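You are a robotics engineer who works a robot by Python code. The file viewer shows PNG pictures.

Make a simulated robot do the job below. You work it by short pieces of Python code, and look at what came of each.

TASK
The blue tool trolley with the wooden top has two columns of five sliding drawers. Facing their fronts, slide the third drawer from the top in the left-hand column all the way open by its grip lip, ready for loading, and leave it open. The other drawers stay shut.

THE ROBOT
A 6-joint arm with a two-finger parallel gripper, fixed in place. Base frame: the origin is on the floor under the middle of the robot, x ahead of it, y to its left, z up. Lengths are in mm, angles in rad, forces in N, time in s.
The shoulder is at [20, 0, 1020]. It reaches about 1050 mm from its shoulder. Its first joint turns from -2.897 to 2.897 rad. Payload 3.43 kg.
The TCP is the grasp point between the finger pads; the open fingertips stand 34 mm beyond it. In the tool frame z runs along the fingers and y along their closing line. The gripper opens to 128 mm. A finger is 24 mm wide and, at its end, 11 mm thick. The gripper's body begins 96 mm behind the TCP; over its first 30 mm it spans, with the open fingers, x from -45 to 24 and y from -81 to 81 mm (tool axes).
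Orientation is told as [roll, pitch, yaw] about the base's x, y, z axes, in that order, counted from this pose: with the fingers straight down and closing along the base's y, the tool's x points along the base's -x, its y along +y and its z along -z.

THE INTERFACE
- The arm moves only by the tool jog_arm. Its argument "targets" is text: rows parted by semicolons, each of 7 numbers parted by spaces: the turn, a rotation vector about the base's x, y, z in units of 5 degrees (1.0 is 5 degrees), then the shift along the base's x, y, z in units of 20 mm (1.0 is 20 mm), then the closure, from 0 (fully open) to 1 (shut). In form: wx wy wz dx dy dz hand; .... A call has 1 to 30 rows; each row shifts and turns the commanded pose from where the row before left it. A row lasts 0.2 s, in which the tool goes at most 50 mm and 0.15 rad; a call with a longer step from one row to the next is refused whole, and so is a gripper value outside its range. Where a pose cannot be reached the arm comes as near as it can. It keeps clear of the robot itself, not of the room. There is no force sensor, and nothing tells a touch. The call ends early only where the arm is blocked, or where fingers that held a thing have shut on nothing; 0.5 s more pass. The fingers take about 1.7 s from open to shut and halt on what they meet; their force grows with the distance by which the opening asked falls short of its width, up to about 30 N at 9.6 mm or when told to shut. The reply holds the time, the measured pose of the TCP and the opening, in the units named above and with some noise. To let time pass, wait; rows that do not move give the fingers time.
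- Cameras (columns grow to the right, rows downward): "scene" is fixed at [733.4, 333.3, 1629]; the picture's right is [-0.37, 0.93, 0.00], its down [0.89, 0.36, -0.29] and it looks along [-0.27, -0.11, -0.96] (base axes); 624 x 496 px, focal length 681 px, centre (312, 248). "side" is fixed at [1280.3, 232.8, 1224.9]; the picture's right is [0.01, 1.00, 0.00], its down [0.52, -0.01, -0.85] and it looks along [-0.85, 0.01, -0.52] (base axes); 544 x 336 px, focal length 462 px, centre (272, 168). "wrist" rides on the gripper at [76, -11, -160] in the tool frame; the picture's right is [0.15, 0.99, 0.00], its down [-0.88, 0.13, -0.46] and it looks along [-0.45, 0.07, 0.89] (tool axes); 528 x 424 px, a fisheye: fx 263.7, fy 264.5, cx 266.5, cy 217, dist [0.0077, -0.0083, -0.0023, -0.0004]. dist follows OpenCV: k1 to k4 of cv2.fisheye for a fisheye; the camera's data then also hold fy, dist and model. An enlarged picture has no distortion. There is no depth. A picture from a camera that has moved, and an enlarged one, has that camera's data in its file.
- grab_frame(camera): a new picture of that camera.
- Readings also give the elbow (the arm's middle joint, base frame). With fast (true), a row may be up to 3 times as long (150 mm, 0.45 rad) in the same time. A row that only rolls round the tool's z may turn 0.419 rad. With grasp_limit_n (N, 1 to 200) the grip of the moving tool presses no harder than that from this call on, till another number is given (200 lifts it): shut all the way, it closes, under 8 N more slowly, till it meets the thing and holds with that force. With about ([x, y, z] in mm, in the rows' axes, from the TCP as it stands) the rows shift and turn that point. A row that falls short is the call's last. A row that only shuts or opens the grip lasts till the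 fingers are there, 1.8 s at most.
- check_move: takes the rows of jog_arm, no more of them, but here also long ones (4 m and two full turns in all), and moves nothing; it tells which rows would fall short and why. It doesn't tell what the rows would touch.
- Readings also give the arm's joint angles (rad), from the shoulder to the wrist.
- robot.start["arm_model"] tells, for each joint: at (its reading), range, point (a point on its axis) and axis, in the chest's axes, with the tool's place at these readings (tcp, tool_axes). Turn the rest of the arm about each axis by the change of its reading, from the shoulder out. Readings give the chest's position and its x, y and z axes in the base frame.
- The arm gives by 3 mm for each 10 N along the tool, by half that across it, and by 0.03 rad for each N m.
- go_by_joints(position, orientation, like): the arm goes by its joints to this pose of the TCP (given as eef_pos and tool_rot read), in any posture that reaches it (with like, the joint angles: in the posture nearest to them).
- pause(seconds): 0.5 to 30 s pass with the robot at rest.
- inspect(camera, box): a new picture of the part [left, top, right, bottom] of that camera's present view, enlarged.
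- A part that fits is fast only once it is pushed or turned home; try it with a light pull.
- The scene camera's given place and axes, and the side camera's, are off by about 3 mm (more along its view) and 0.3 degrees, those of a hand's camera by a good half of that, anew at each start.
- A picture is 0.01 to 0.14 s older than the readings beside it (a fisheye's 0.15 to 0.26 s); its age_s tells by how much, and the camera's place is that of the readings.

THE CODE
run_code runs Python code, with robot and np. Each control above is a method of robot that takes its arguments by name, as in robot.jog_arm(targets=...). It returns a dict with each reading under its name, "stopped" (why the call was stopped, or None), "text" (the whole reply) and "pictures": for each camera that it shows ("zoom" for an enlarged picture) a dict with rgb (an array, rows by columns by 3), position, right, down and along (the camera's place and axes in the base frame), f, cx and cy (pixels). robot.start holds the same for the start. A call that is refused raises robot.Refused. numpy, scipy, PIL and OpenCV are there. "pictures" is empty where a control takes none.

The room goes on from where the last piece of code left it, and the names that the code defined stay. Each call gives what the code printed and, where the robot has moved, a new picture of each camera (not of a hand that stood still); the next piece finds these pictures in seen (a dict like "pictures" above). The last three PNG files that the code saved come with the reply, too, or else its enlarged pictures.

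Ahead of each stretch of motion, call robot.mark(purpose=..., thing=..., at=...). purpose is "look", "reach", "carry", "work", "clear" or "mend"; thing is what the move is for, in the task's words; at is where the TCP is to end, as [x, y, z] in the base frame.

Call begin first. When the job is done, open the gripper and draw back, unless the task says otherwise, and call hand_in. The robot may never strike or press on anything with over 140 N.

Request:
begin()

```text
The code runs in /workdir/runs/start0.
time: 0.0
eef_pos: [411.3, 202.6, 876.0]
tool_rot: [0.001, 0.001, -0.001]
finger_gap: 127.9
joint angles: [-0.478, 0.253, 0.0, 2.143, 0.0, 0.745, 0.478]
elbow: [139.8, 66.4, 1394.0]
chest position: [-0.2, 0.2, 1017.9]
chest axes: [[1.0, 0.0, -0.0003], [0.0, 1.0, 0.0], [0.0003, 0.0, 1.0]]
at 0 s; pictures: scene, wrist, side
```

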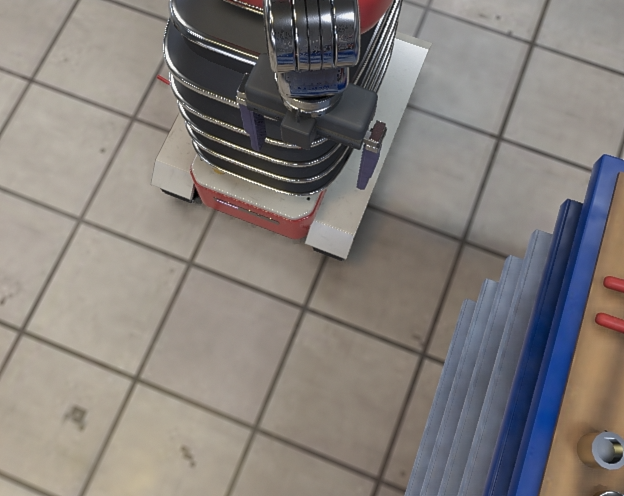

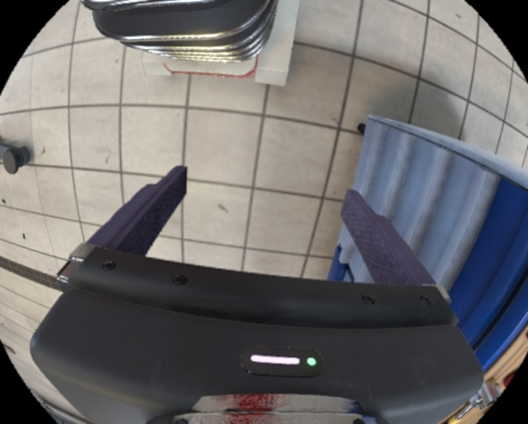

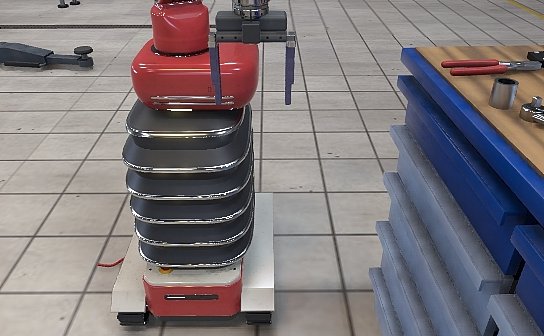

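```python
from PIL import Image
print(robot.start.keys())
print(robot.start["arm_model"])
for k,p in robot.start["pictures"].items():
    print(k,{a:b for a,b in p.items() if a!='rgb'})
r=robot.inspect(camera="side",box=[340,30,544,336]); Image.fromarray(r['pictures']['zoom']['rgb']).save('a.png')
print({a:b for a,b in r['pictures']['zoom'].items() if a!='rgb'})
zs=r['pictures']['zoom']
r=robot.inspect(camera="scene",box=[380,130,624,496]); Image.fromarray(r['pictures']['zoom']['rgb']).save('b.png')
zc=r['pictures']['zoom']
print({a:b for a,b in r['pictures']['zoom'].items() if a!='rgb'})
r=robot.inspect(camera="wrist",box=[320,90,528,380]); Image.fromarray(r['pictures']['zoom']['rgb']).save('c.png')
zw=r['pictures']['zoom']
print({a:b for a,b in r['pictures']['zoom'].items() if a!='rgb'})
```

```text
dict_keys(['stopped', 'text', 'time', 'eef_pos', 'tool_rot', 'finger_gap', 'joint angles', 'elbow', 'chest position', 'chest axes', 'pictures', 'arm_model'])
{'at': [-0.47874, 0.25255, 0.0, 2.14361, -0.00017, 0.74526, 0.47892], 'range': [[-2.86234, 2.86234], [-1.46608, 2.05949], [0.0, 0.0], [0.03491, 2.56563], [-2.86234, 2.86234], [-2.00713, 2.00713], [-3.00197, 3.00197]], 'point': [[19.8, 0.0, -173.5], [19.7, 0.0, 1.5], [46.2, 13.7, 117.2], [142.4, 63.7, 377.3], [245.9, 117.4, 310.0], [410.4, 202.8, 109.4], [410.4, 202.8, 39.4]], 'axis': [[0.0003, 0.0, -1.0], [-0.4607, 0.8875, -0.0001], [0.0, 0.0, 0.0], [-0.4607, 0.8875, -0.0001], [0.6022, 0.3125, -0.7347], [-0.4608, 0.8875, -0.0002], [0.0003, 0.0, -1.0]], 'slides': [False, False, False, False, False, False, False], 'tcp': [410.4, 202.8, -141.6], 'tool_axes': [[-1.0, 0.0, -0.0003], [0.0, 1.0, 0.0], [0.0003, 0.0, -1.0]]}
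scene {'position': array([ 733.4,  333.3, 1629. ]), 'right': array([-0.3727,  0.928 ,  0.    ]), 'down': array([ 0.8879,  0.3566, -0.2907]), 'along': array([-0.2697, -0.1083, -0.9568]), 'f': 681.4, 'cx': 312.0, 'cy': 248.0, 'age_s': 0.03}
wrist {'position': array([ 334.9,  191. , 1036.2]), 'right': array([-1.467e-01,  9.892e-01, -3.000e-04]), 'down': array([0.8801, 0.1307, 0.4563]), 'along': array([ 0.4514,  0.0667, -0.8898]), 'f': 263.7, 'cx': 266.5, 'cy': 217.0, 'fy': 264.5, 'dist': array([ 0.0077, -0.0083, -0.0023, -0.0004]), 'model': 'fisheye', 'age_s': 0.173}
side {'position': array([1280.3,  232.8, 1224.9]), 'right': array([0.0109, 0.9999, 0.    ]), 'down': array([ 0.5245, -0.0057, -0.8514]), 'along': array([-0.8514,  0.0093, -0.5245]), 'f': 461.6, 'cx': 272.0, 'cy': 168.0, 'age_s': 0.049}
{'position': array([1280.3,  232.8, 1224.9]), 'right': array([0.0109, 0.9999, 0.    ]), 'down': array([ 0.5245, -0.0057, -0.8514]), 'along': array([-0.8514,  0.0093, -0.5245]), 'f': 506.8, 'cx': 245.3, 'cy': 151.5, 'age_s': 0.049}
{'position': array([ 733.4,  333.3, 1629. ]), 'right': array([-0.3727,  0.928 ,  0.    ]), 'down': array([ 0.8879,  0.3566, -0.2907]), 'along': array([-0.2697, -0.1083, -0.9568]), 'f': 923.4, 'cx': 201.2, 'cy': 159.9, 'age_s': 0.03}
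{'position': array([ 334.9,  191. , 1036.2]), 'right': array([-1.467e-01,  9.892e-01, -3.000e-04]), 'down': array([0.8801, 0.1307, 0.4563]), 'along': array([ 0.4514,  0.0667, -0.8898]), 'f': 174.6, 'cx': 153.4, 'cy': 153.4, 'age_s': 0.173}
at 0 s; pictures: a.png, b.png, c.png
```

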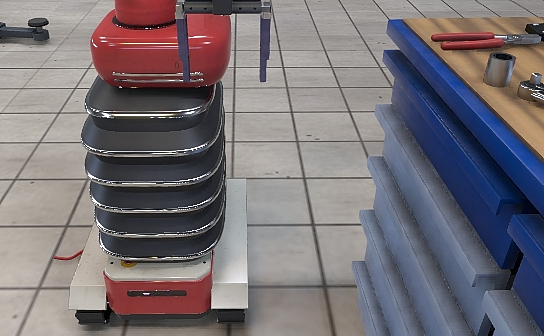

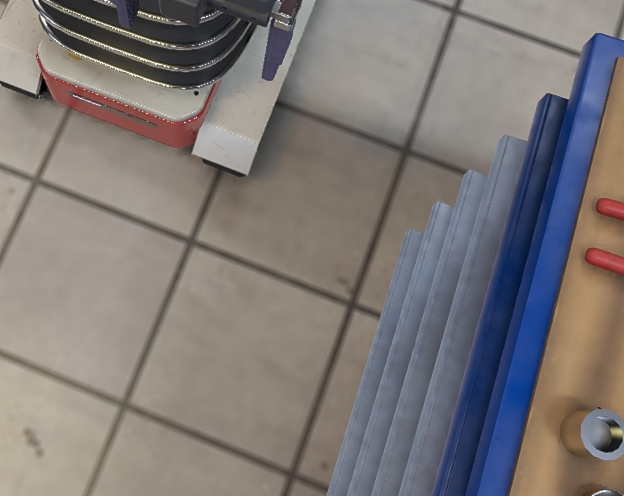

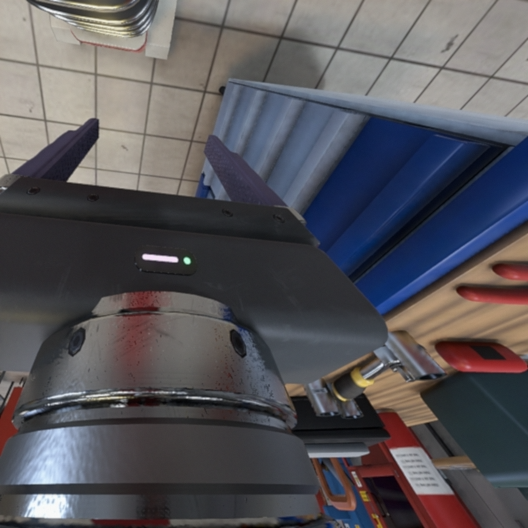

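```python
def zoom(cam,box,fn):
    r=robot.inspect(camera=cam,box=box); z=r['pictures']['zoom']
    im=Image.fromarray(z['rgb']); im=im.resize((im.width*2,im.height*2),Image.LANCZOS); im.save(fn)
    print(fn,{a:b for a,b in z.items() if a!='rgb'},z['rgb'].shape)
    return z
z1=zoom("side",[360,110,490,190],'a.png')
z2=zoom("side",[360,200,490,280],'b.png')
z3=zoom("side",[414,215,544,336],'c.png')
```

```text
a.png {'position': array([1280.3,  232.8, 1224.9]), 'right': array([0.0109, 0.9999, 0.    ]), 'down': array([ 0.5245, -0.0057, -0.8514]), 'along': array([-0.8514,  0.0093, -0.5245]), 'f': 1931.5, 'cx': -368.2, 'cy': 243.3, 'age_s': 0.049} (336, 544, 3)
b.png {'position': array([1280.3,  232.8, 1224.9]), 'right': array([0.0109, 0.9999, 0.    ]), 'down': array([ 0.5245, -0.0057, -0.8514]), 'along': array([-0.8514,  0.0093, -0.5245]), 'f': 1931.5, 'cx': -368.2, 'cy': -133.3, 'age_s': 0.049} (336, 544, 3)
c.png {'position': array([1280.3,  232.8, 1224.9]), 'right': array([0.0109, 0.9999, 0.    ]), 'down': array([ 0.5245, -0.0057, -0.8514]), 'along': array([-0.8514,  0.0093, -0.5245]), 'f': 1281.7, 'cx': -211.3, 'cy': -130.5, 'age_s': 0.049} (336, 544, 3)
at 0 s; pictures: a.png, b.png, c.png
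```

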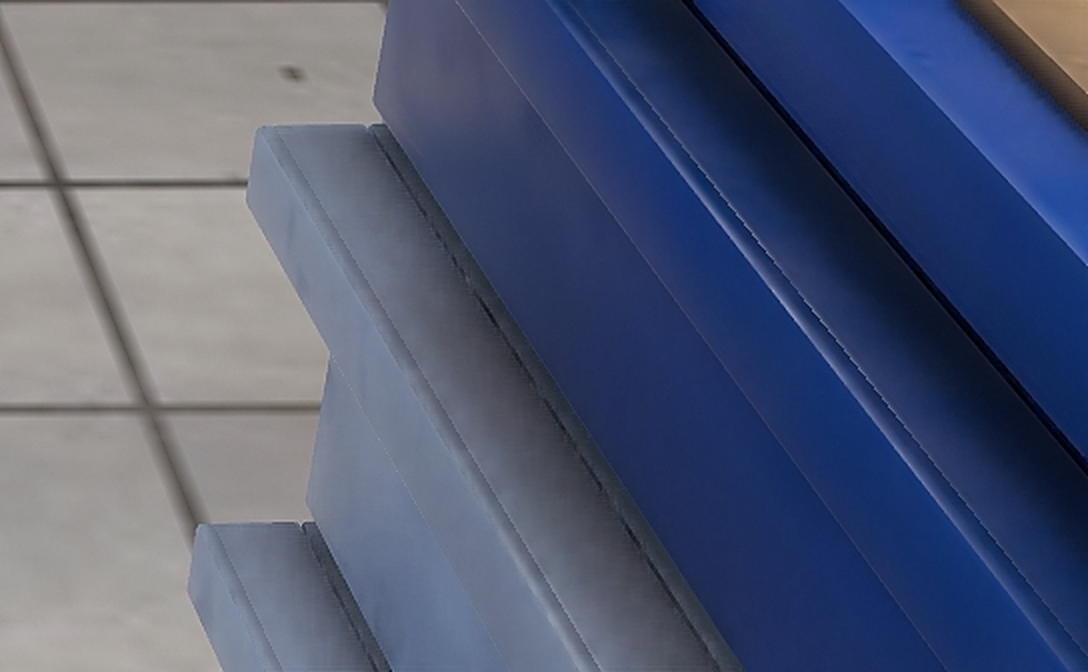

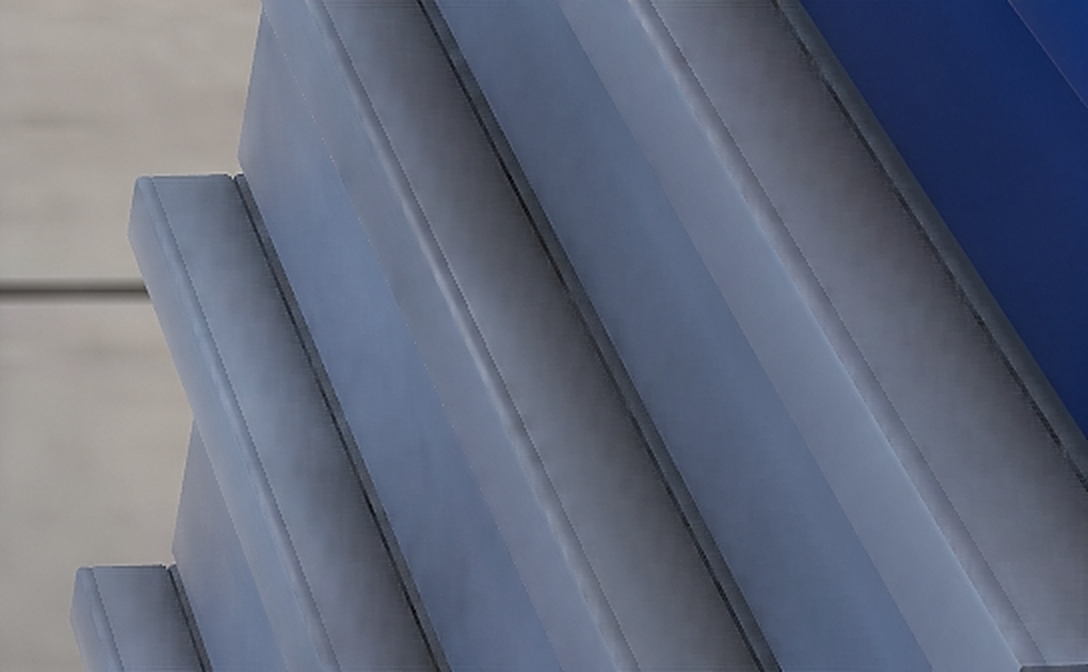

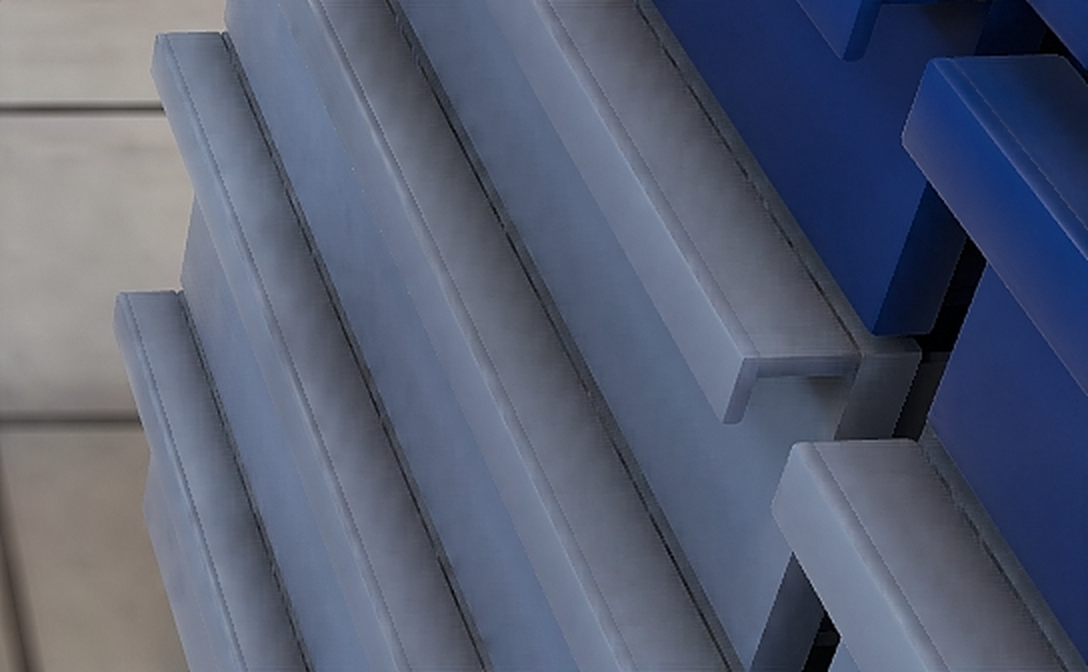

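```python
z4=zoom("scene",[500,140,624,240],'a.png')
z5=zoom("scene",[445,220,570,320],'b.png')
z6=zoom("side",[380,35,510,115],'c.png')
```

```text
a.png {'position': array([ 733.4,  333.3, 1629. ]), 'right': array([-0.3727,  0.928 ,  0.    ]), 'down': array([ 0.8879,  0.3566, -0.2907]), 'along': array([-0.2697, -0.1083, -0.9568]), 'f': 3379.6, 'cx': -923.5, 'cy': 535.7, 'age_s': 0.03} (496, 624, 3)
b.png {'position': array([ 733.4,  333.3, 1629. ]), 'right': array([-0.3727,  0.928 ,  0.    ]), 'down': array([ 0.8879,  0.3566, -0.2907]), 'along': array([-0.2697, -0.1083, -0.9568]), 'f': 3379.6, 'cx': -657.7, 'cy': 138.9, 'age_s': 0.03} (496, 624, 3)
c.png {'position': array([1280.3,  232.8, 1224.9]), 'right': array([0.0109, 0.9999, 0.    ]), 'down': array([ 0.5245, -0.0057, -0.8514]), 'along': array([-0.8514,  0.0093, -0.5245]), 'f': 1931.5, 'cx': -451.9, 'cy': 557.2, 'age_s': 0.049} (336, 544, 3)
at 0 s; pictures: a.png, b.png, c.png
```

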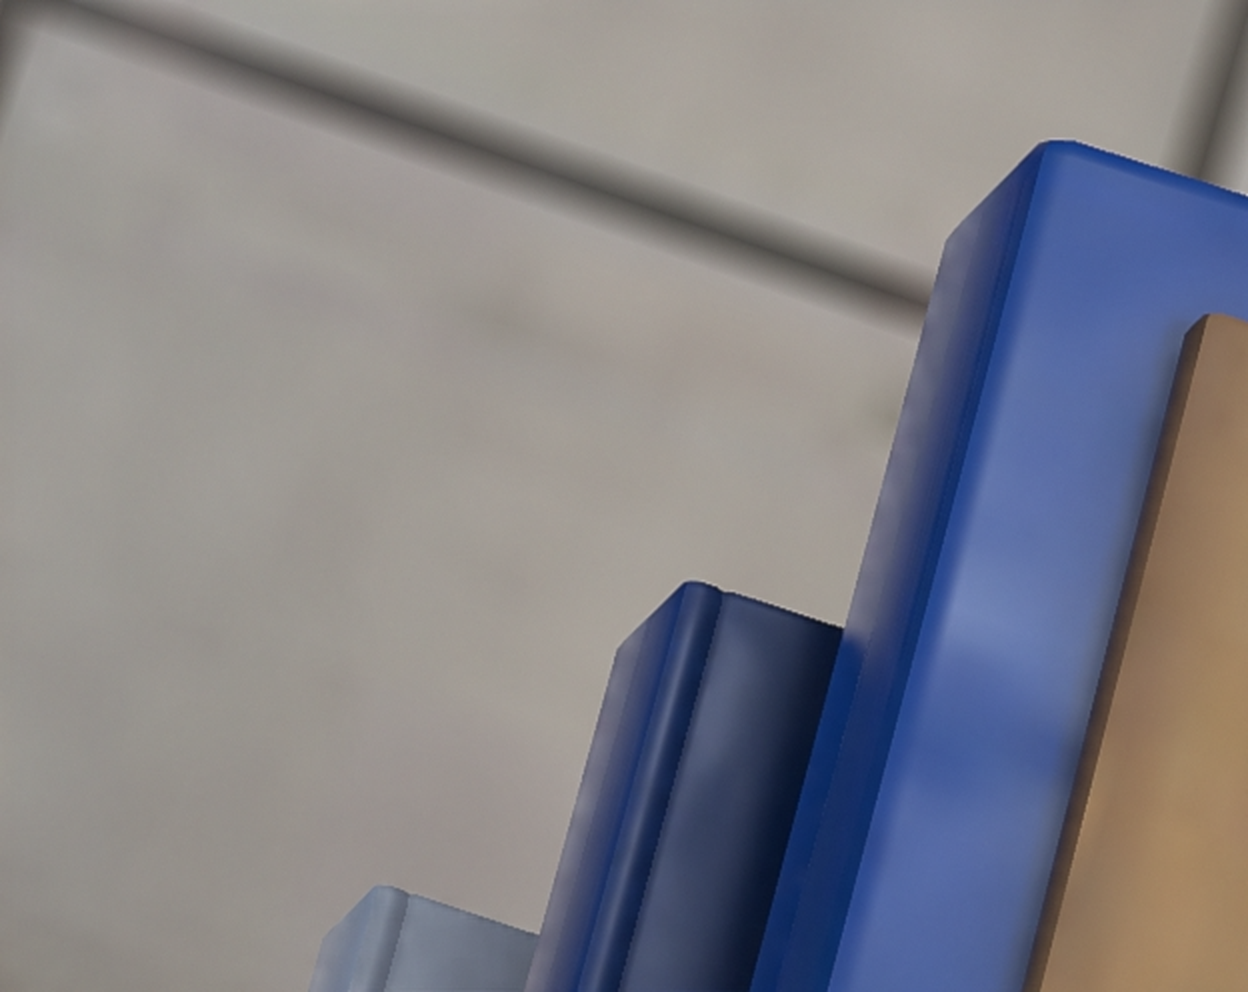

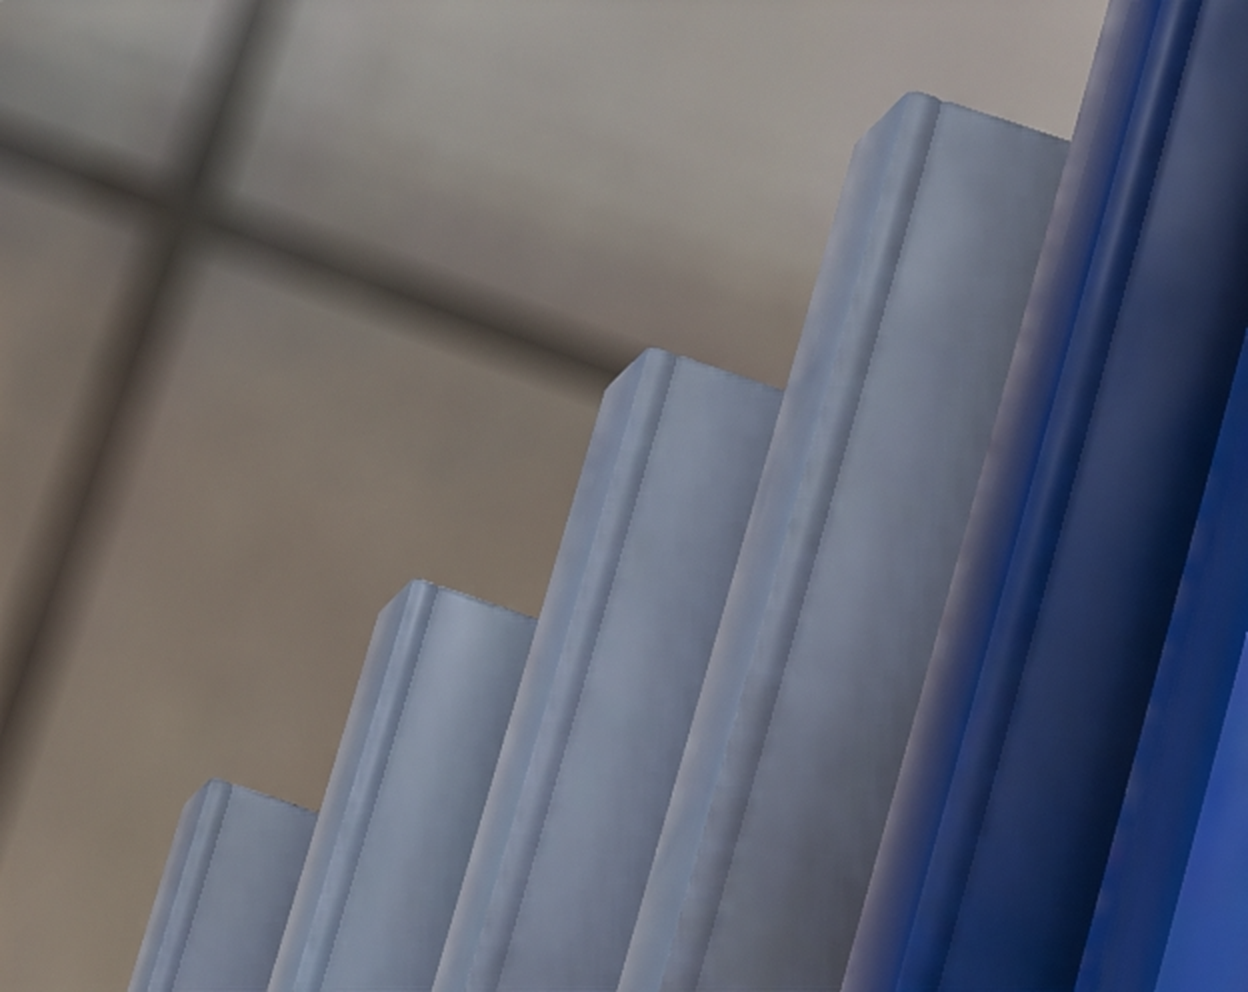

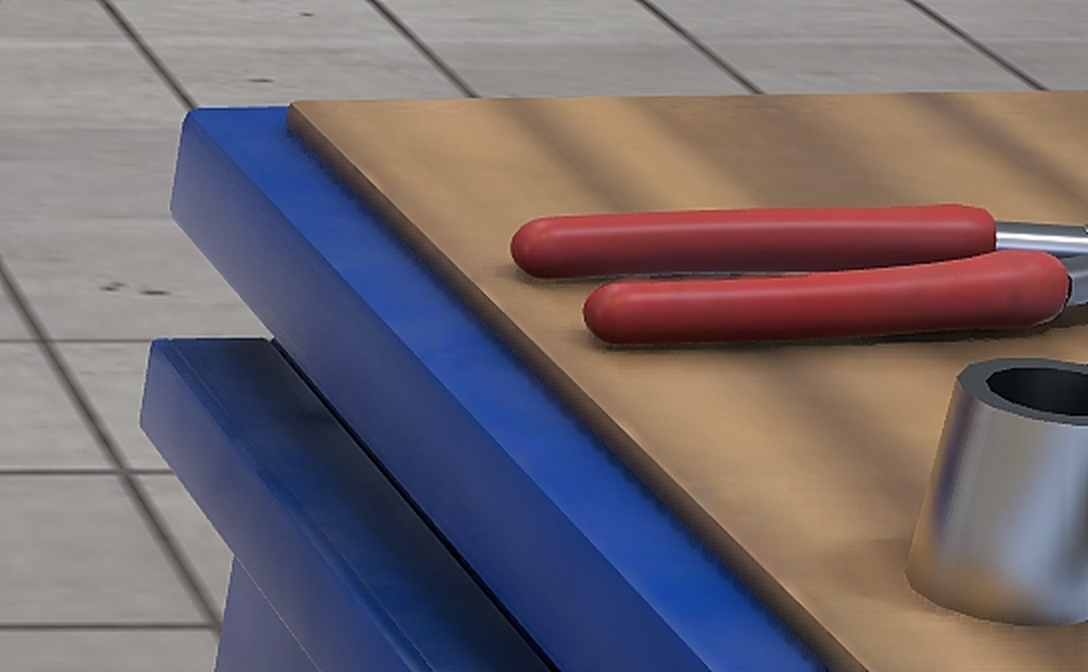

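```python
def ray(z,u,v,s=2):
    u=u/s; v=v/s
    d=z['along']+z['right']*(u-z['cx'])/z['f']+z['down']*(v-z['cy'])/z['f']
    return np.array(z['position']),d/np.linalg.norm(d)
def tri(*rs):
    A=np.zeros((3,3));b=np.zeros(3)
    for o,d in rs:
        M=np.eye(3)-np.outer(d,d);A+=M;b+=M@o
    p=np.linalg.solve(A,b)
    return p.round(1),[round(float(np.linalg.norm(np.cross(p-o,d))),1) for o,d in rs]
def onplane(r,ax,val):
    o,d=r; return (o+d*(val-o[ax])/d[ax]).round(1)
def proj(z,p,s=2):
    q=np.array(p)-z['position']; w=q@z['along']
    return (s*(z['cx']+z['f']*(q@z['right'])/w), s*(z['cy']+z['f']*(q@z['down'])/w))
print('top',tri(ray(z4,1045,137),ray(z6,187,108)))
print('topb',tri(ray(z4,945,240),ray(z6,170,213)))
print('L1 top',tri(ray(z4,688,578),ray(z6,152,339)))
print('L1 bot',tri(ray(z4,616,651),ray(z6,139,428)))
print('L2 top',tri(ray(z5,909,88),ray(z1,257,126)))
print('L2 bot',tri(ray(z5,855,146),ray(z1,246,200)))
print('L3 top',tri(ray(z5,648,345),ray(z1,197,523)))
print('L3 bot',tri(ray(z5,604,391),ray(z1,187,588)))
print('L4 top',tri(ray(z5,414,577),ray(z2,136,176)))
print('L4 bot',tri(ray(z5,379,613),ray(z2,128,232)))
print('L5 top',tri(ray(z5,211,777),ray(z2,77,567)))
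print('L5 bot',tri(ray(z5,186,803),ray(z2,70,614)))
```

```text
top (array([311.2, 518.9, 927. ]), [2.2, 2.2])
topb (array([312. , 518.4, 899.9]), [2.1, 2.1])
L1 top (array([355. , 506. , 881.8]), [2.0, 2.0])
L1 bot (array([355.6, 505.8, 858.4]), [2.1, 2.1])
L2 top (array([354.2, 505.8, 765.8]), [2.3, 2.3])
L2 bot (array([355.6, 505.5, 744.4]), [2.3, 2.3])
L3 top (array([353.7, 505.6, 640.3]), [2.6, 2.6])
L3 bot (array([355.3, 505. , 619.3]), [2.6, 2.6])
L4 top (array([352.6, 505.7, 493.7]), [2.8, 2.8])
L4 bot (array([354.3, 505.1, 473.4]), [2.9, 2.9])
L5 top (array([351.8, 505.5, 331.8]), [3.0, 3.0])
L5 bot (array([352.8, 505.1, 311.9]), [3.1, 3.1])
at 0 s; pictures: none, as the robot has not moved
```

```python
print('L2 right end top front', onplane(ray(z3,744,358),2,765.8), onplane(ray(z1,257,126),2,765.8))
print('L2 right end top back', onplane(ray(z3,860,356),2,765.8), onplane(ray(z1,367,125),2,765.8))
print('L2 front panel', onplane(ray(z3,921,350),2,765.8))
x2=onplane(ray(z3,744,358),2,765.8)[0]
for n,uv in dict(tf=(744,358),bf=(723,421),bi=(742,423),ti=(757,376),tb=(853,375),tb2=(860,357)).items(): print(n,onplane(ray(z3,*uv),0,x2))
print('R2 left end top front', onplane(ray(z3,793,443),2,765.8))
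print('L3 back', onplane(ray(z1,301,523),2,640.3),onplane(ray(z1,197,523),2,640.3), onplane(ray(z3,737,668),2,640.3))
z7=zoom("scene",[395,396,520,496],'a.png')
z8=zoom("side",[465,255,544,336],'b.png')
z9=zoom("side",[470,190,544,260],'c.png')
```

```text
L2 right end top front [827.7 523.9 765.8] [354.4 508.2 765.8]
L2 right end top back [827.3 552.7 765.8] [354.1 537.7 765.8]
L2 front panel [825.5 568.6 765.8]
tf [827.7 523.9 765.8]
bf [827.7 523.9 744.1]
bi [827.7 528.8 743.4]
ti [827.7 528.6 759.6]
tb [827.7 552.4 759.7]
tb2 [827.7 552.5 765.8]
R2 left end top front [855.2 524.5 765.8]
L3 back [354.3 537.7 640.3] [354.  508.2 640.3] [819.7 555.3 640.3]
a.png {'position': array([ 733.4,  333.3, 1629. ]), 'right': array([-0.3727,  0.928 ,  0.    ]), 'down': array([ 0.8879,  0.3566, -0.2907]), 'along': array([-0.2697, -0.1083, -0.9568]), 'f': 3379.6, 'cx': -409.7, 'cy': -734.1, 'age_s': 0.03} (496, 624, 3)
b.png {'position': array([1280.3,  232.8, 1224.9]), 'right': array([0.0109, 0.9999, 0.    ]), 'down': array([ 0.5245, -0.0057, -0.8514]), 'along': array([-0.8514,  0.0093, -0.5245]), 'f': 1914.7, 'cx': -584.3, 'cy': -360.9, 'age_s': 0.049} (336, 544, 3)
c.png {'position': array([1280.3,  232.8, 1224.9]), 'right': array([0.0109, 0.9999, 0.    ]), 'down': array([ 0.5245, -0.0057, -0.8514]), 'along': array([-0.8514,  0.0093, -0.5245]), 'f': 2215.6, 'cx': -761.6, 'cy': -105.6, 'age_s': 0.049} (336, 544, 3)
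at 0 s; pictures: a.png, b.png, c.png
```

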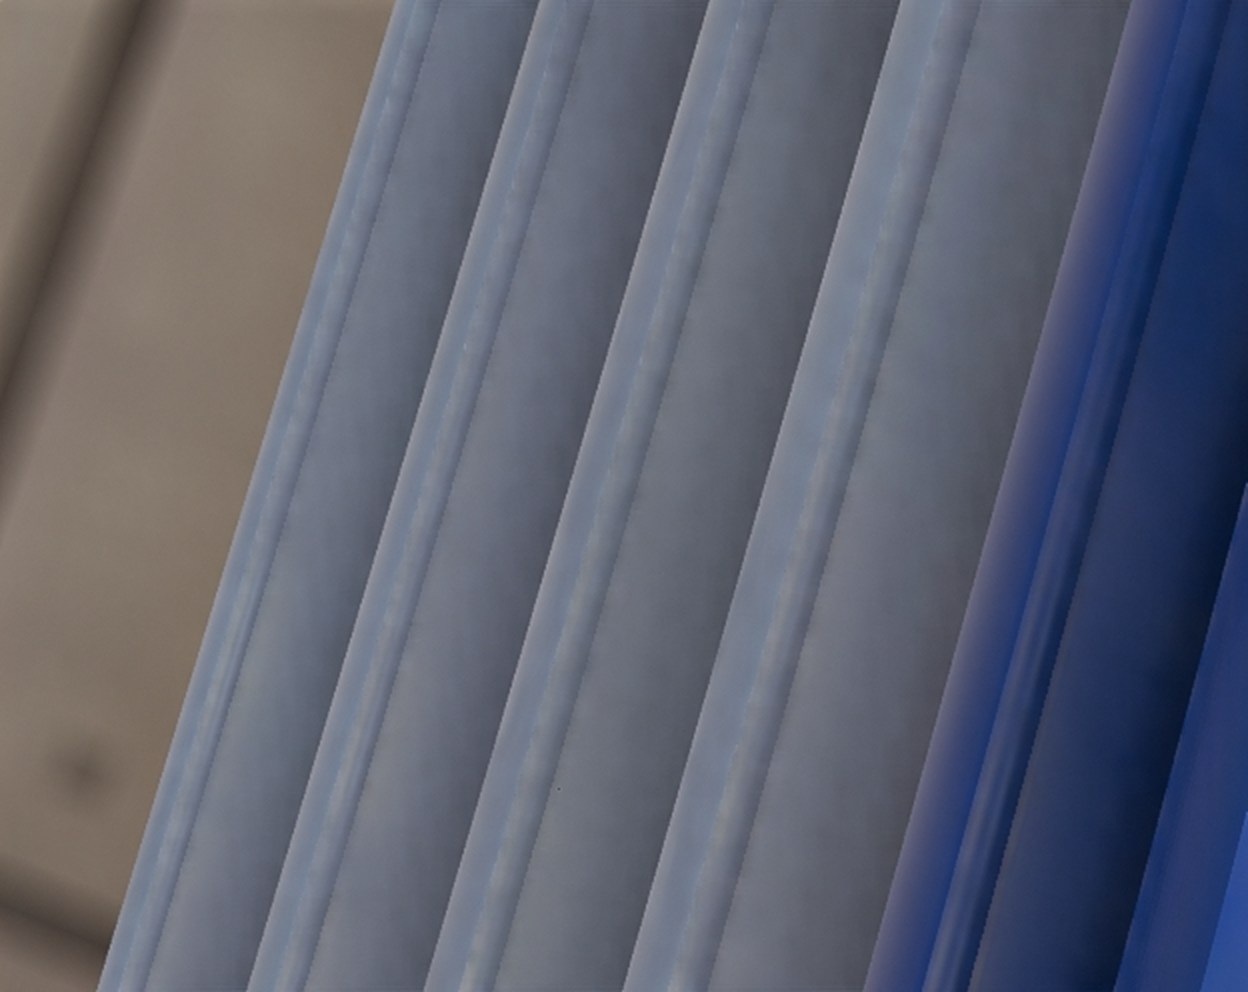

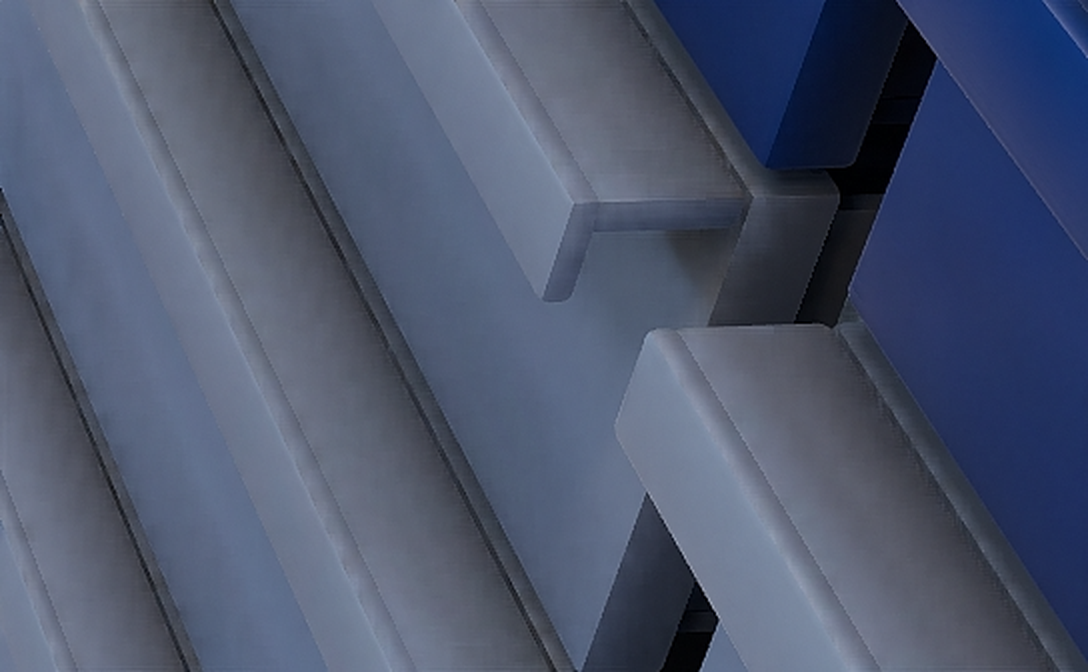

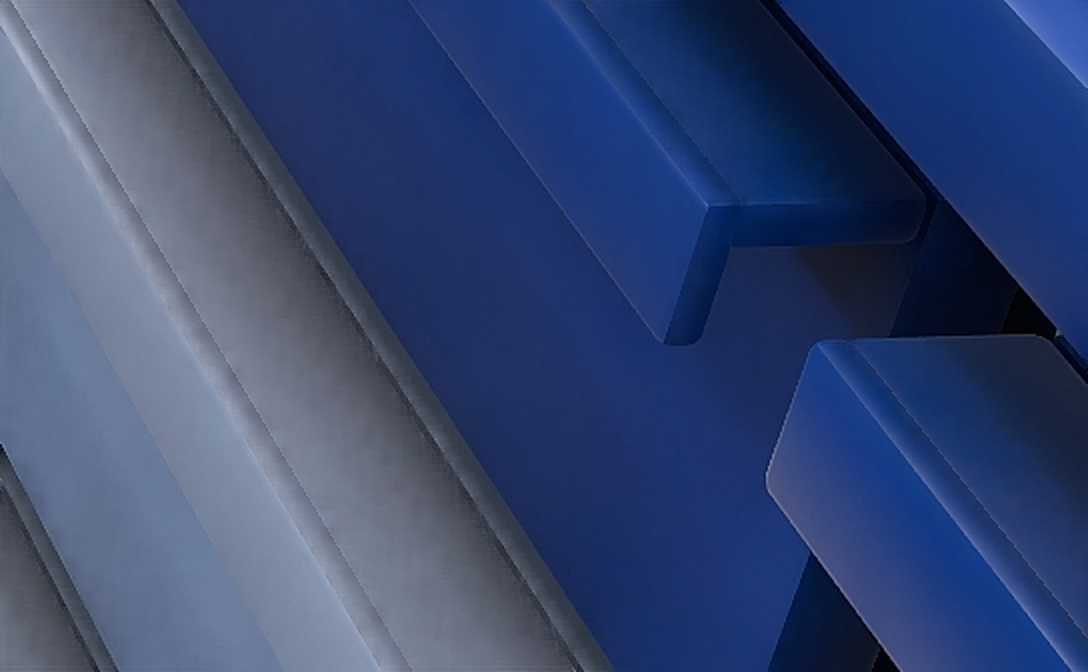

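```python
from scipy.spatial.transform import Rotation as Rot
a=onplane(ray(z5,604,391),2,619);b=onplane(ray(z7,424,990),2,619);c=onplane(ray(z7,709,2),2,619)
print(a,c,b,np.arctan2(b[1]-a[1],b[0]-a[0]))
zf=zoom("side",[190,30,320,110],'a.png')
for sgn in(-1,1):
    print(proj(zf,[411,202.6+sgn*64,876-34]),proj(zf,[411,202.6+sgn*64,876]))
zg=zoom("scene",[230,80,400,210],'b.png')
for sgn in(-1,1):
    print(proj(zg,[411,202.6+sgn*64,876-34]))
yaw=0.034
R0=np.array([[-1,0,0],[0,1,0],[0,0,-1.]])
Rg=Rot.from_euler('xyz',[np.pi/2,0,yaw])
n=np.array([-np.sin(yaw),np.cos(yaw),0]); t=np.array([np.cos(yaw),np.sin(yaw),0])
lip=np.array([354,505.5,629.7])+t*237
print(lip)
pre=lip-n*(34+45)
p0=np.array(robot.start['eef_pos'])
def fmt(rows): return '; '.join(' '.join('%.4f'%v for v in r) for r in rows)
def row(rv,dp,h): return list(np.degrees(rv)/5)+list(np.array(dp)/20)+[h]
rows=[row(Rg.as_rotvec(),pre-p0,0.5),row(np.zeros(3),n*69,0.5),row(np.zeros(3),-n*250,1),row(np.zeros(3),-n*250,1),row(np.zeros(3),-n*80,1)]
print(robot.check_move(targets=fmt(rows))['text'])
```

```text
[354.6 502.6 619. ] [574.1 510.6 619. ] [718.8 515.9 619. ] 0.036502175899729934
a.png {'position': array([1280.3,  232.8, 1224.9]), 'right': array([0.0109, 0.9999, 0.    ]), 'down': array([ 0.5245, -0.0057, -0.8514]), 'along': array([-0.8514,  0.0093, -0.5245]), 'f': 1931.5, 'cx': 343.1, 'cy': 578.1, 'age_s': 0.049} (336, 544, 3)
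(np.float64(260.2119579671456), np.float64(624.4241505406038)) (np.float64(251.97482693544407), np.float64(492.88874753656637))
(np.float64(786.0154060704174), np.float64(622.1023673729453)) (np.float64(787.9430017038244), np.float64(490.6916893989261))
b.png {'position': array([ 733.4,  333.3, 1629. ]), 'right': array([-0.3727,  0.928 ,  0.    ]), 'down': array([ 0.8879,  0.3566, -0.2907]), 'along': array([-0.2697, -0.1083, -0.9568]), 'f': 2501.0, 'cx': 301.0, 'cy': 626.1, 'age_s': 0.03} (496, 624, 3)
(np.float64(250.40537430312793), np.float64(514.9577876766984))
(np.float64(945.9908038052378), np.float64(772.3956955155828))
[590.8630272  513.55644758 629.7       ]
every row is in reach
at 0 s; pictures: scene, wrist, side, a.png, b.png
```

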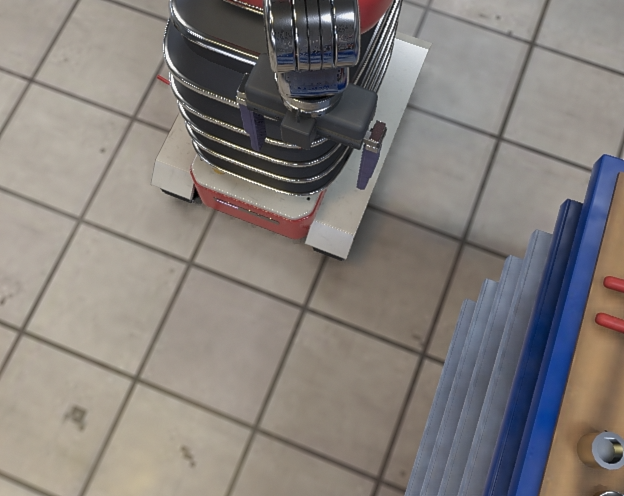

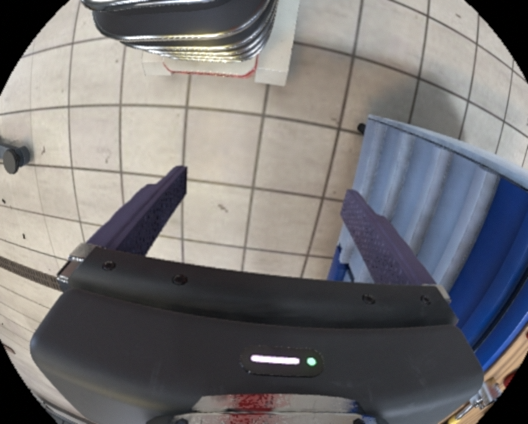

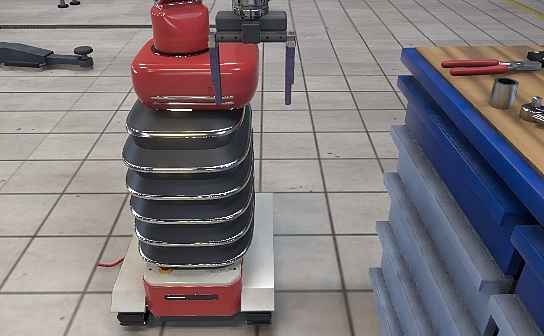

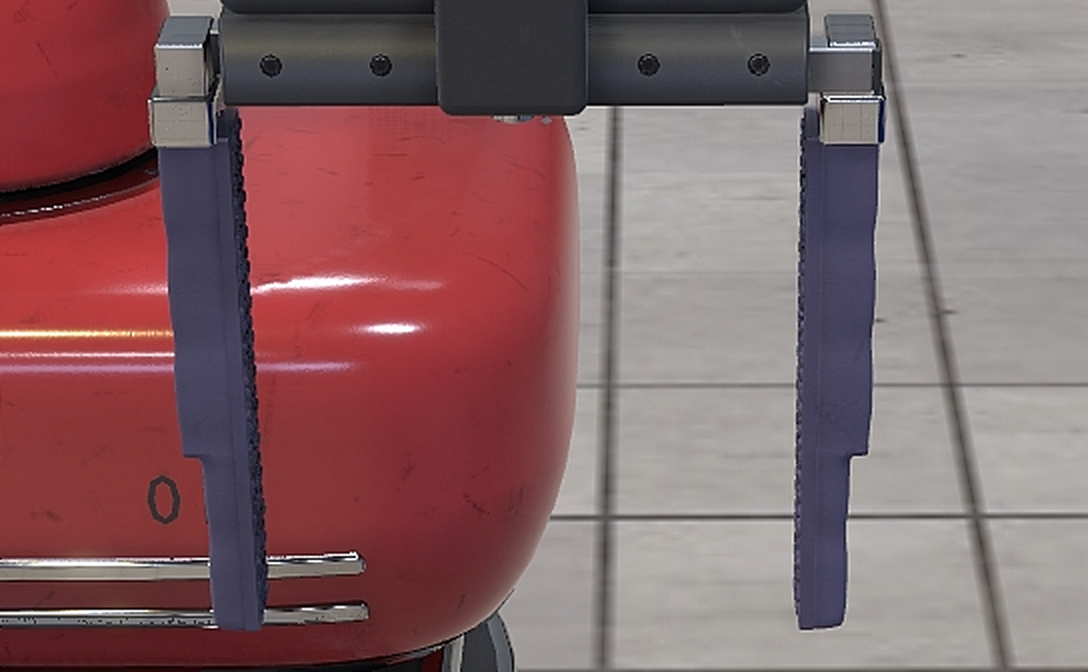

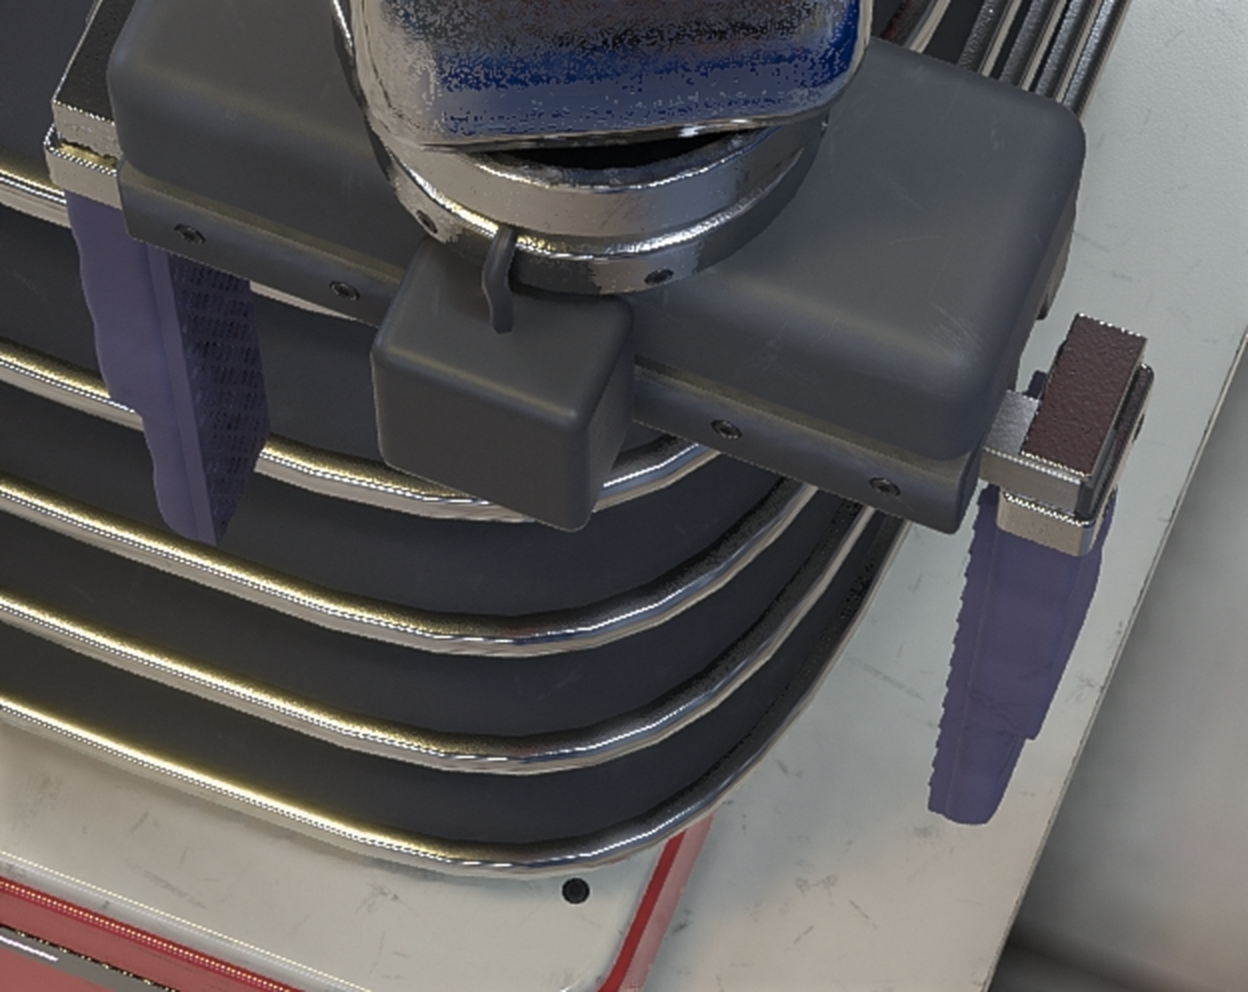

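```python
yaw=0.035
Rg=Rot.from_euler('xyz',[np.pi/2,0,yaw])
n=np.array([-np.sin(yaw),np.cos(yaw),0]); t=np.array([np.cos(yaw),np.sin(yaw),0])
lip=np.array([354,505.7,629.7])+t*237
pre=lip-n*(34+30)
N=17
u=np.linspace(0,1,N+1); s=3*u**2-2*u**3
c1=pre-n*130
P=[(1-a)**2*p0+2*a*(1-a)*c1+a*a*pre for a in s]
rv=Rg.as_rotvec()
rows=[row(rv*(s[i+1]-s[i]),P[i+1]-P[i],0.55*min(1,(i+1)/12)) for i in range(N)]
print(max(np.linalg.norm(r[3:6])*20 for r in rows),max(np.linalg.norm(r[:3])*5 for r in rows))
print(robot.check_move(targets=fmt(rows))['text'])
robot.mark(purpose="reach",thing="grip lip of the third drawer from the top in the left-hand column",at=list(map(float,lip-n*10)))
r=robot.jog_arm(targets=fmt(rows)); print(r['text']); print(pre)
cmd=pre.copy()
za=zoom("side",[340,190,470,270],'a.png')
zb=zoom("scene",[400,310,525,410],'b.png')
```

```text
40.31578821766965 7.93356340382778
every row is in reach
time: 4.4
eef_pos: [592.2, 449.3, 629.9]
tool_rot: [1.566, 0.002, 0.039]
finger_gap: 58.1
joint angles: [-0.33, 1.587, 0.0, 1.087, 1.829, 1.436, -1.119]
elbow: [396.6, 128.3, 971.5]
joints allow a turn about the tool's z of: [4.014, -1.745]
chest position: [-0.0, 0.3, 1017.9]
chest axes: [[1.0, 0.0, -0.0005], [0.0, 1.0, 0.0], [0.0005, 0.0, 1.0]]
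[593.09439501 450.03250254 629.7       ]
a.png {'position': array([1280.3,  232.8, 1224.9]), 'right': array([0.0109, 0.9999, 0.    ]), 'down': array([ 0.5245, -0.0057, -0.8514]), 'along': array([-0.8514,  0.0093, -0.5245]), 'f': 1931.5, 'cx': -284.6, 'cy': -91.4, 'age_s': 0.028} (336, 544, 3)
b.png {'position': array([ 733.4,  333.3, 1629. ]), 'right': array([-0.3727,  0.928 ,  0.    ]), 'down': array([ 0.8879,  0.3566, -0.2907]), 'along': array([-0.2697, -0.1083, -0.9568]), 'f': 3379.6, 'cx': -434.5, 'cy': -307.5, 'age_s': 0.043} (496, 624, 3)
at 4 s; pictures: scene, wrist, side, a.png, b.png
```

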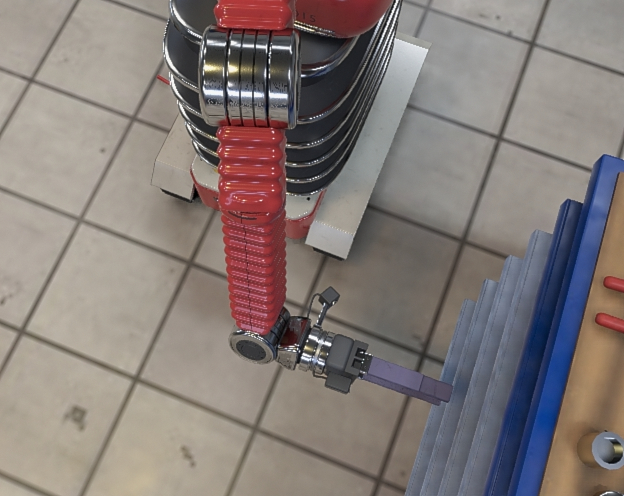

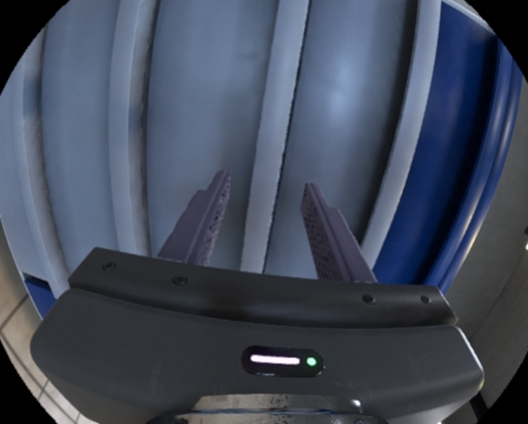

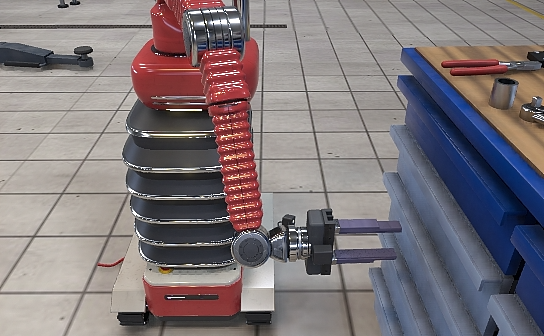

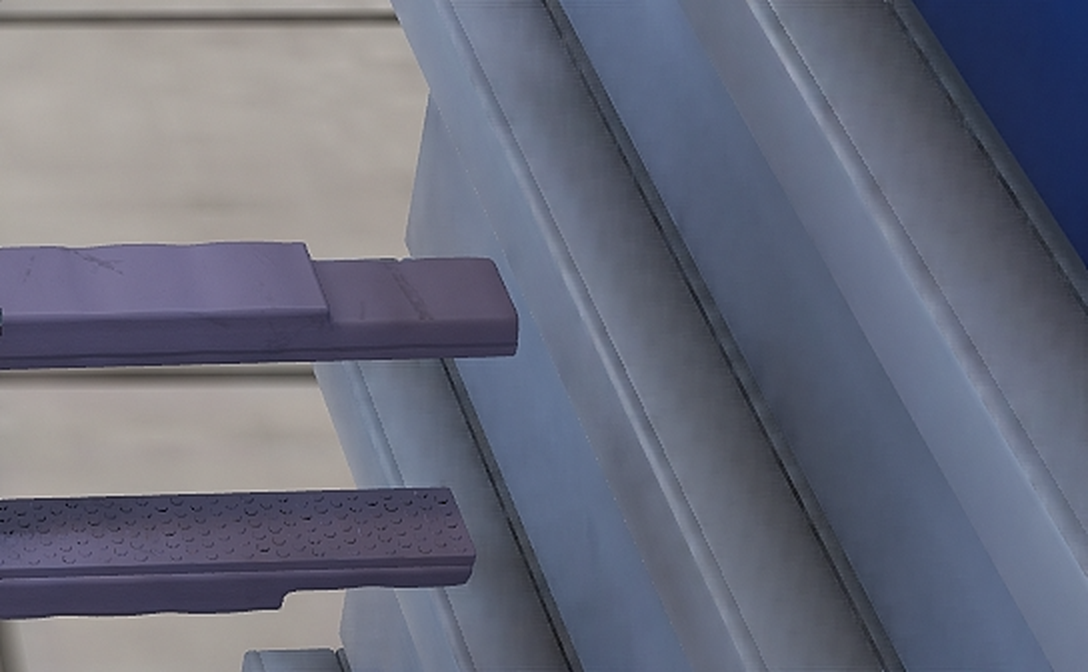

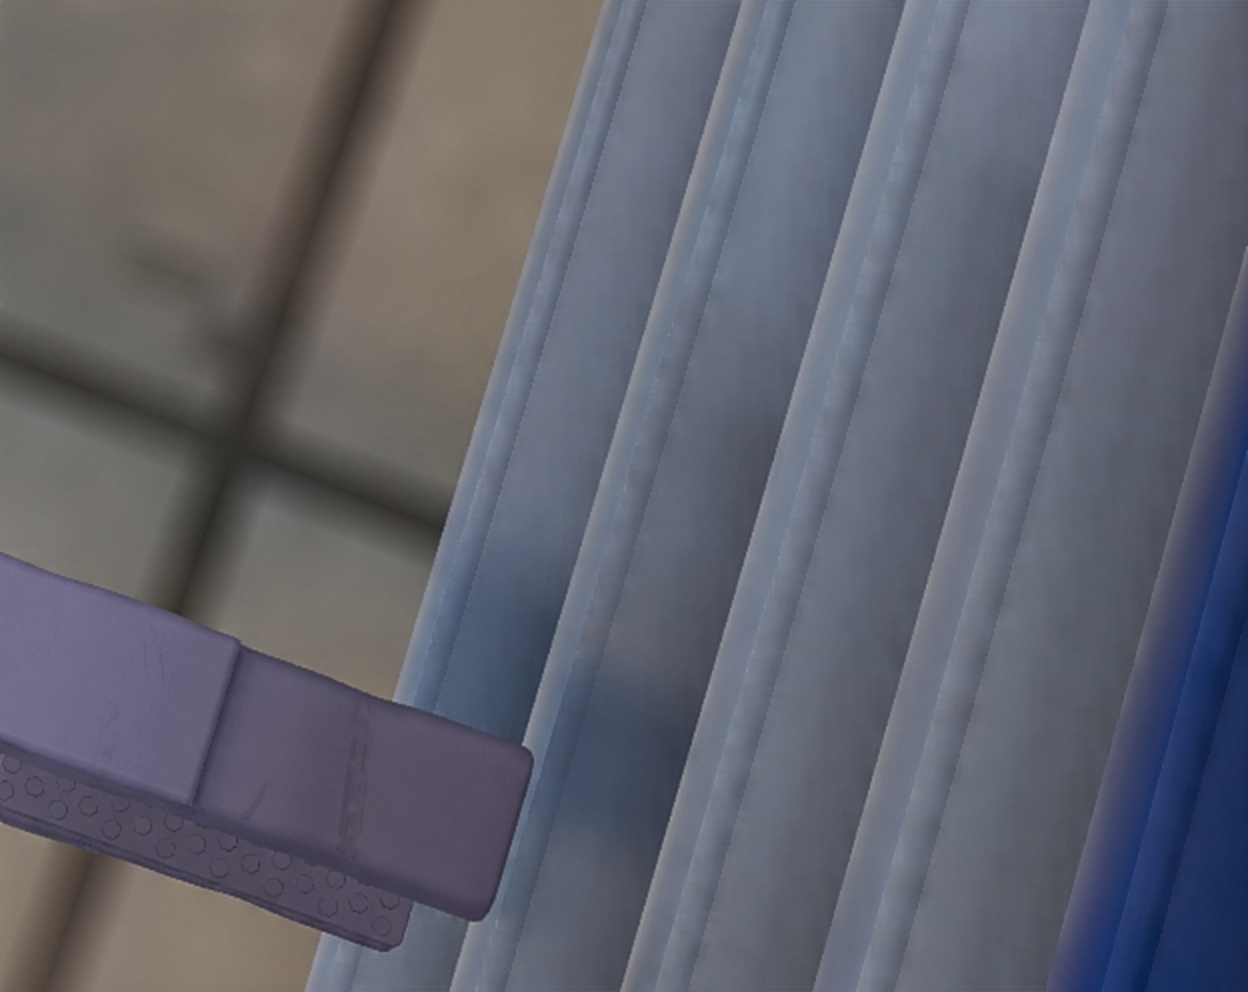

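```python
print('upper tip corner +x',tri(ray(za,518,318),ray(zb,486,922)),' -x',tri(ray(za,495,258),ray(zb,536,748)))
print('lower tip corner +x',tri(ray(za,476,555),ray(zb,398,948)))
e=np.array(r['eef_pos']); print('expected',e+n*34+t*12+[0,0,40],e+n*34+t*12+[0,0,-29])
zc=zoom("wrist",[200,130,340,260],'a.png')
for dz in(-11,11):
    print([np.round(proj(zc,lip+[0,0,dz]+t*k)) for k in(-30,0,30)])
for dz in(-29,29):
    print([np.round(proj(zc,e+n*34+[0,0,dz]+t*k)) for k in(-12,12)])
```

```text
upper tip corner +x (array([600.5, 483.6, 672. ]), [1.7, 1.7])  -x (array([575.2, 483.9, 669.3]), [2.8, 2.8])
lower tip corner +x (array([599. , 484.3, 599.6]), [2.2, 2.2])
expected [603.00289369 483.69909138 669.9       ] [603.00289369 483.69909138 600.9       ]
a.png {'position': array([522.4, 286.7, 620.7]), 'right': array([-0.1457,  0.0011,  0.9893]), 'down': array([ 0.8973, -0.421 ,  0.1326]), 'along': array([0.4167, 0.907 , 0.0603]), 'f': 936.3, 'cx': 249.9, 'cy': 349.1, 'age_s': 0.186} (528, 528, 3)
[array([438., 182.]), array([406., 423.]), array([378., 637.])]
[array([621., 209.]), array([580., 447.]), array([543., 659.])]
[array([242., 377.]), array([224., 581.])]
[array([773., 453.]), array([729., 650.])]
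at 4 s; pictures: a.png
```

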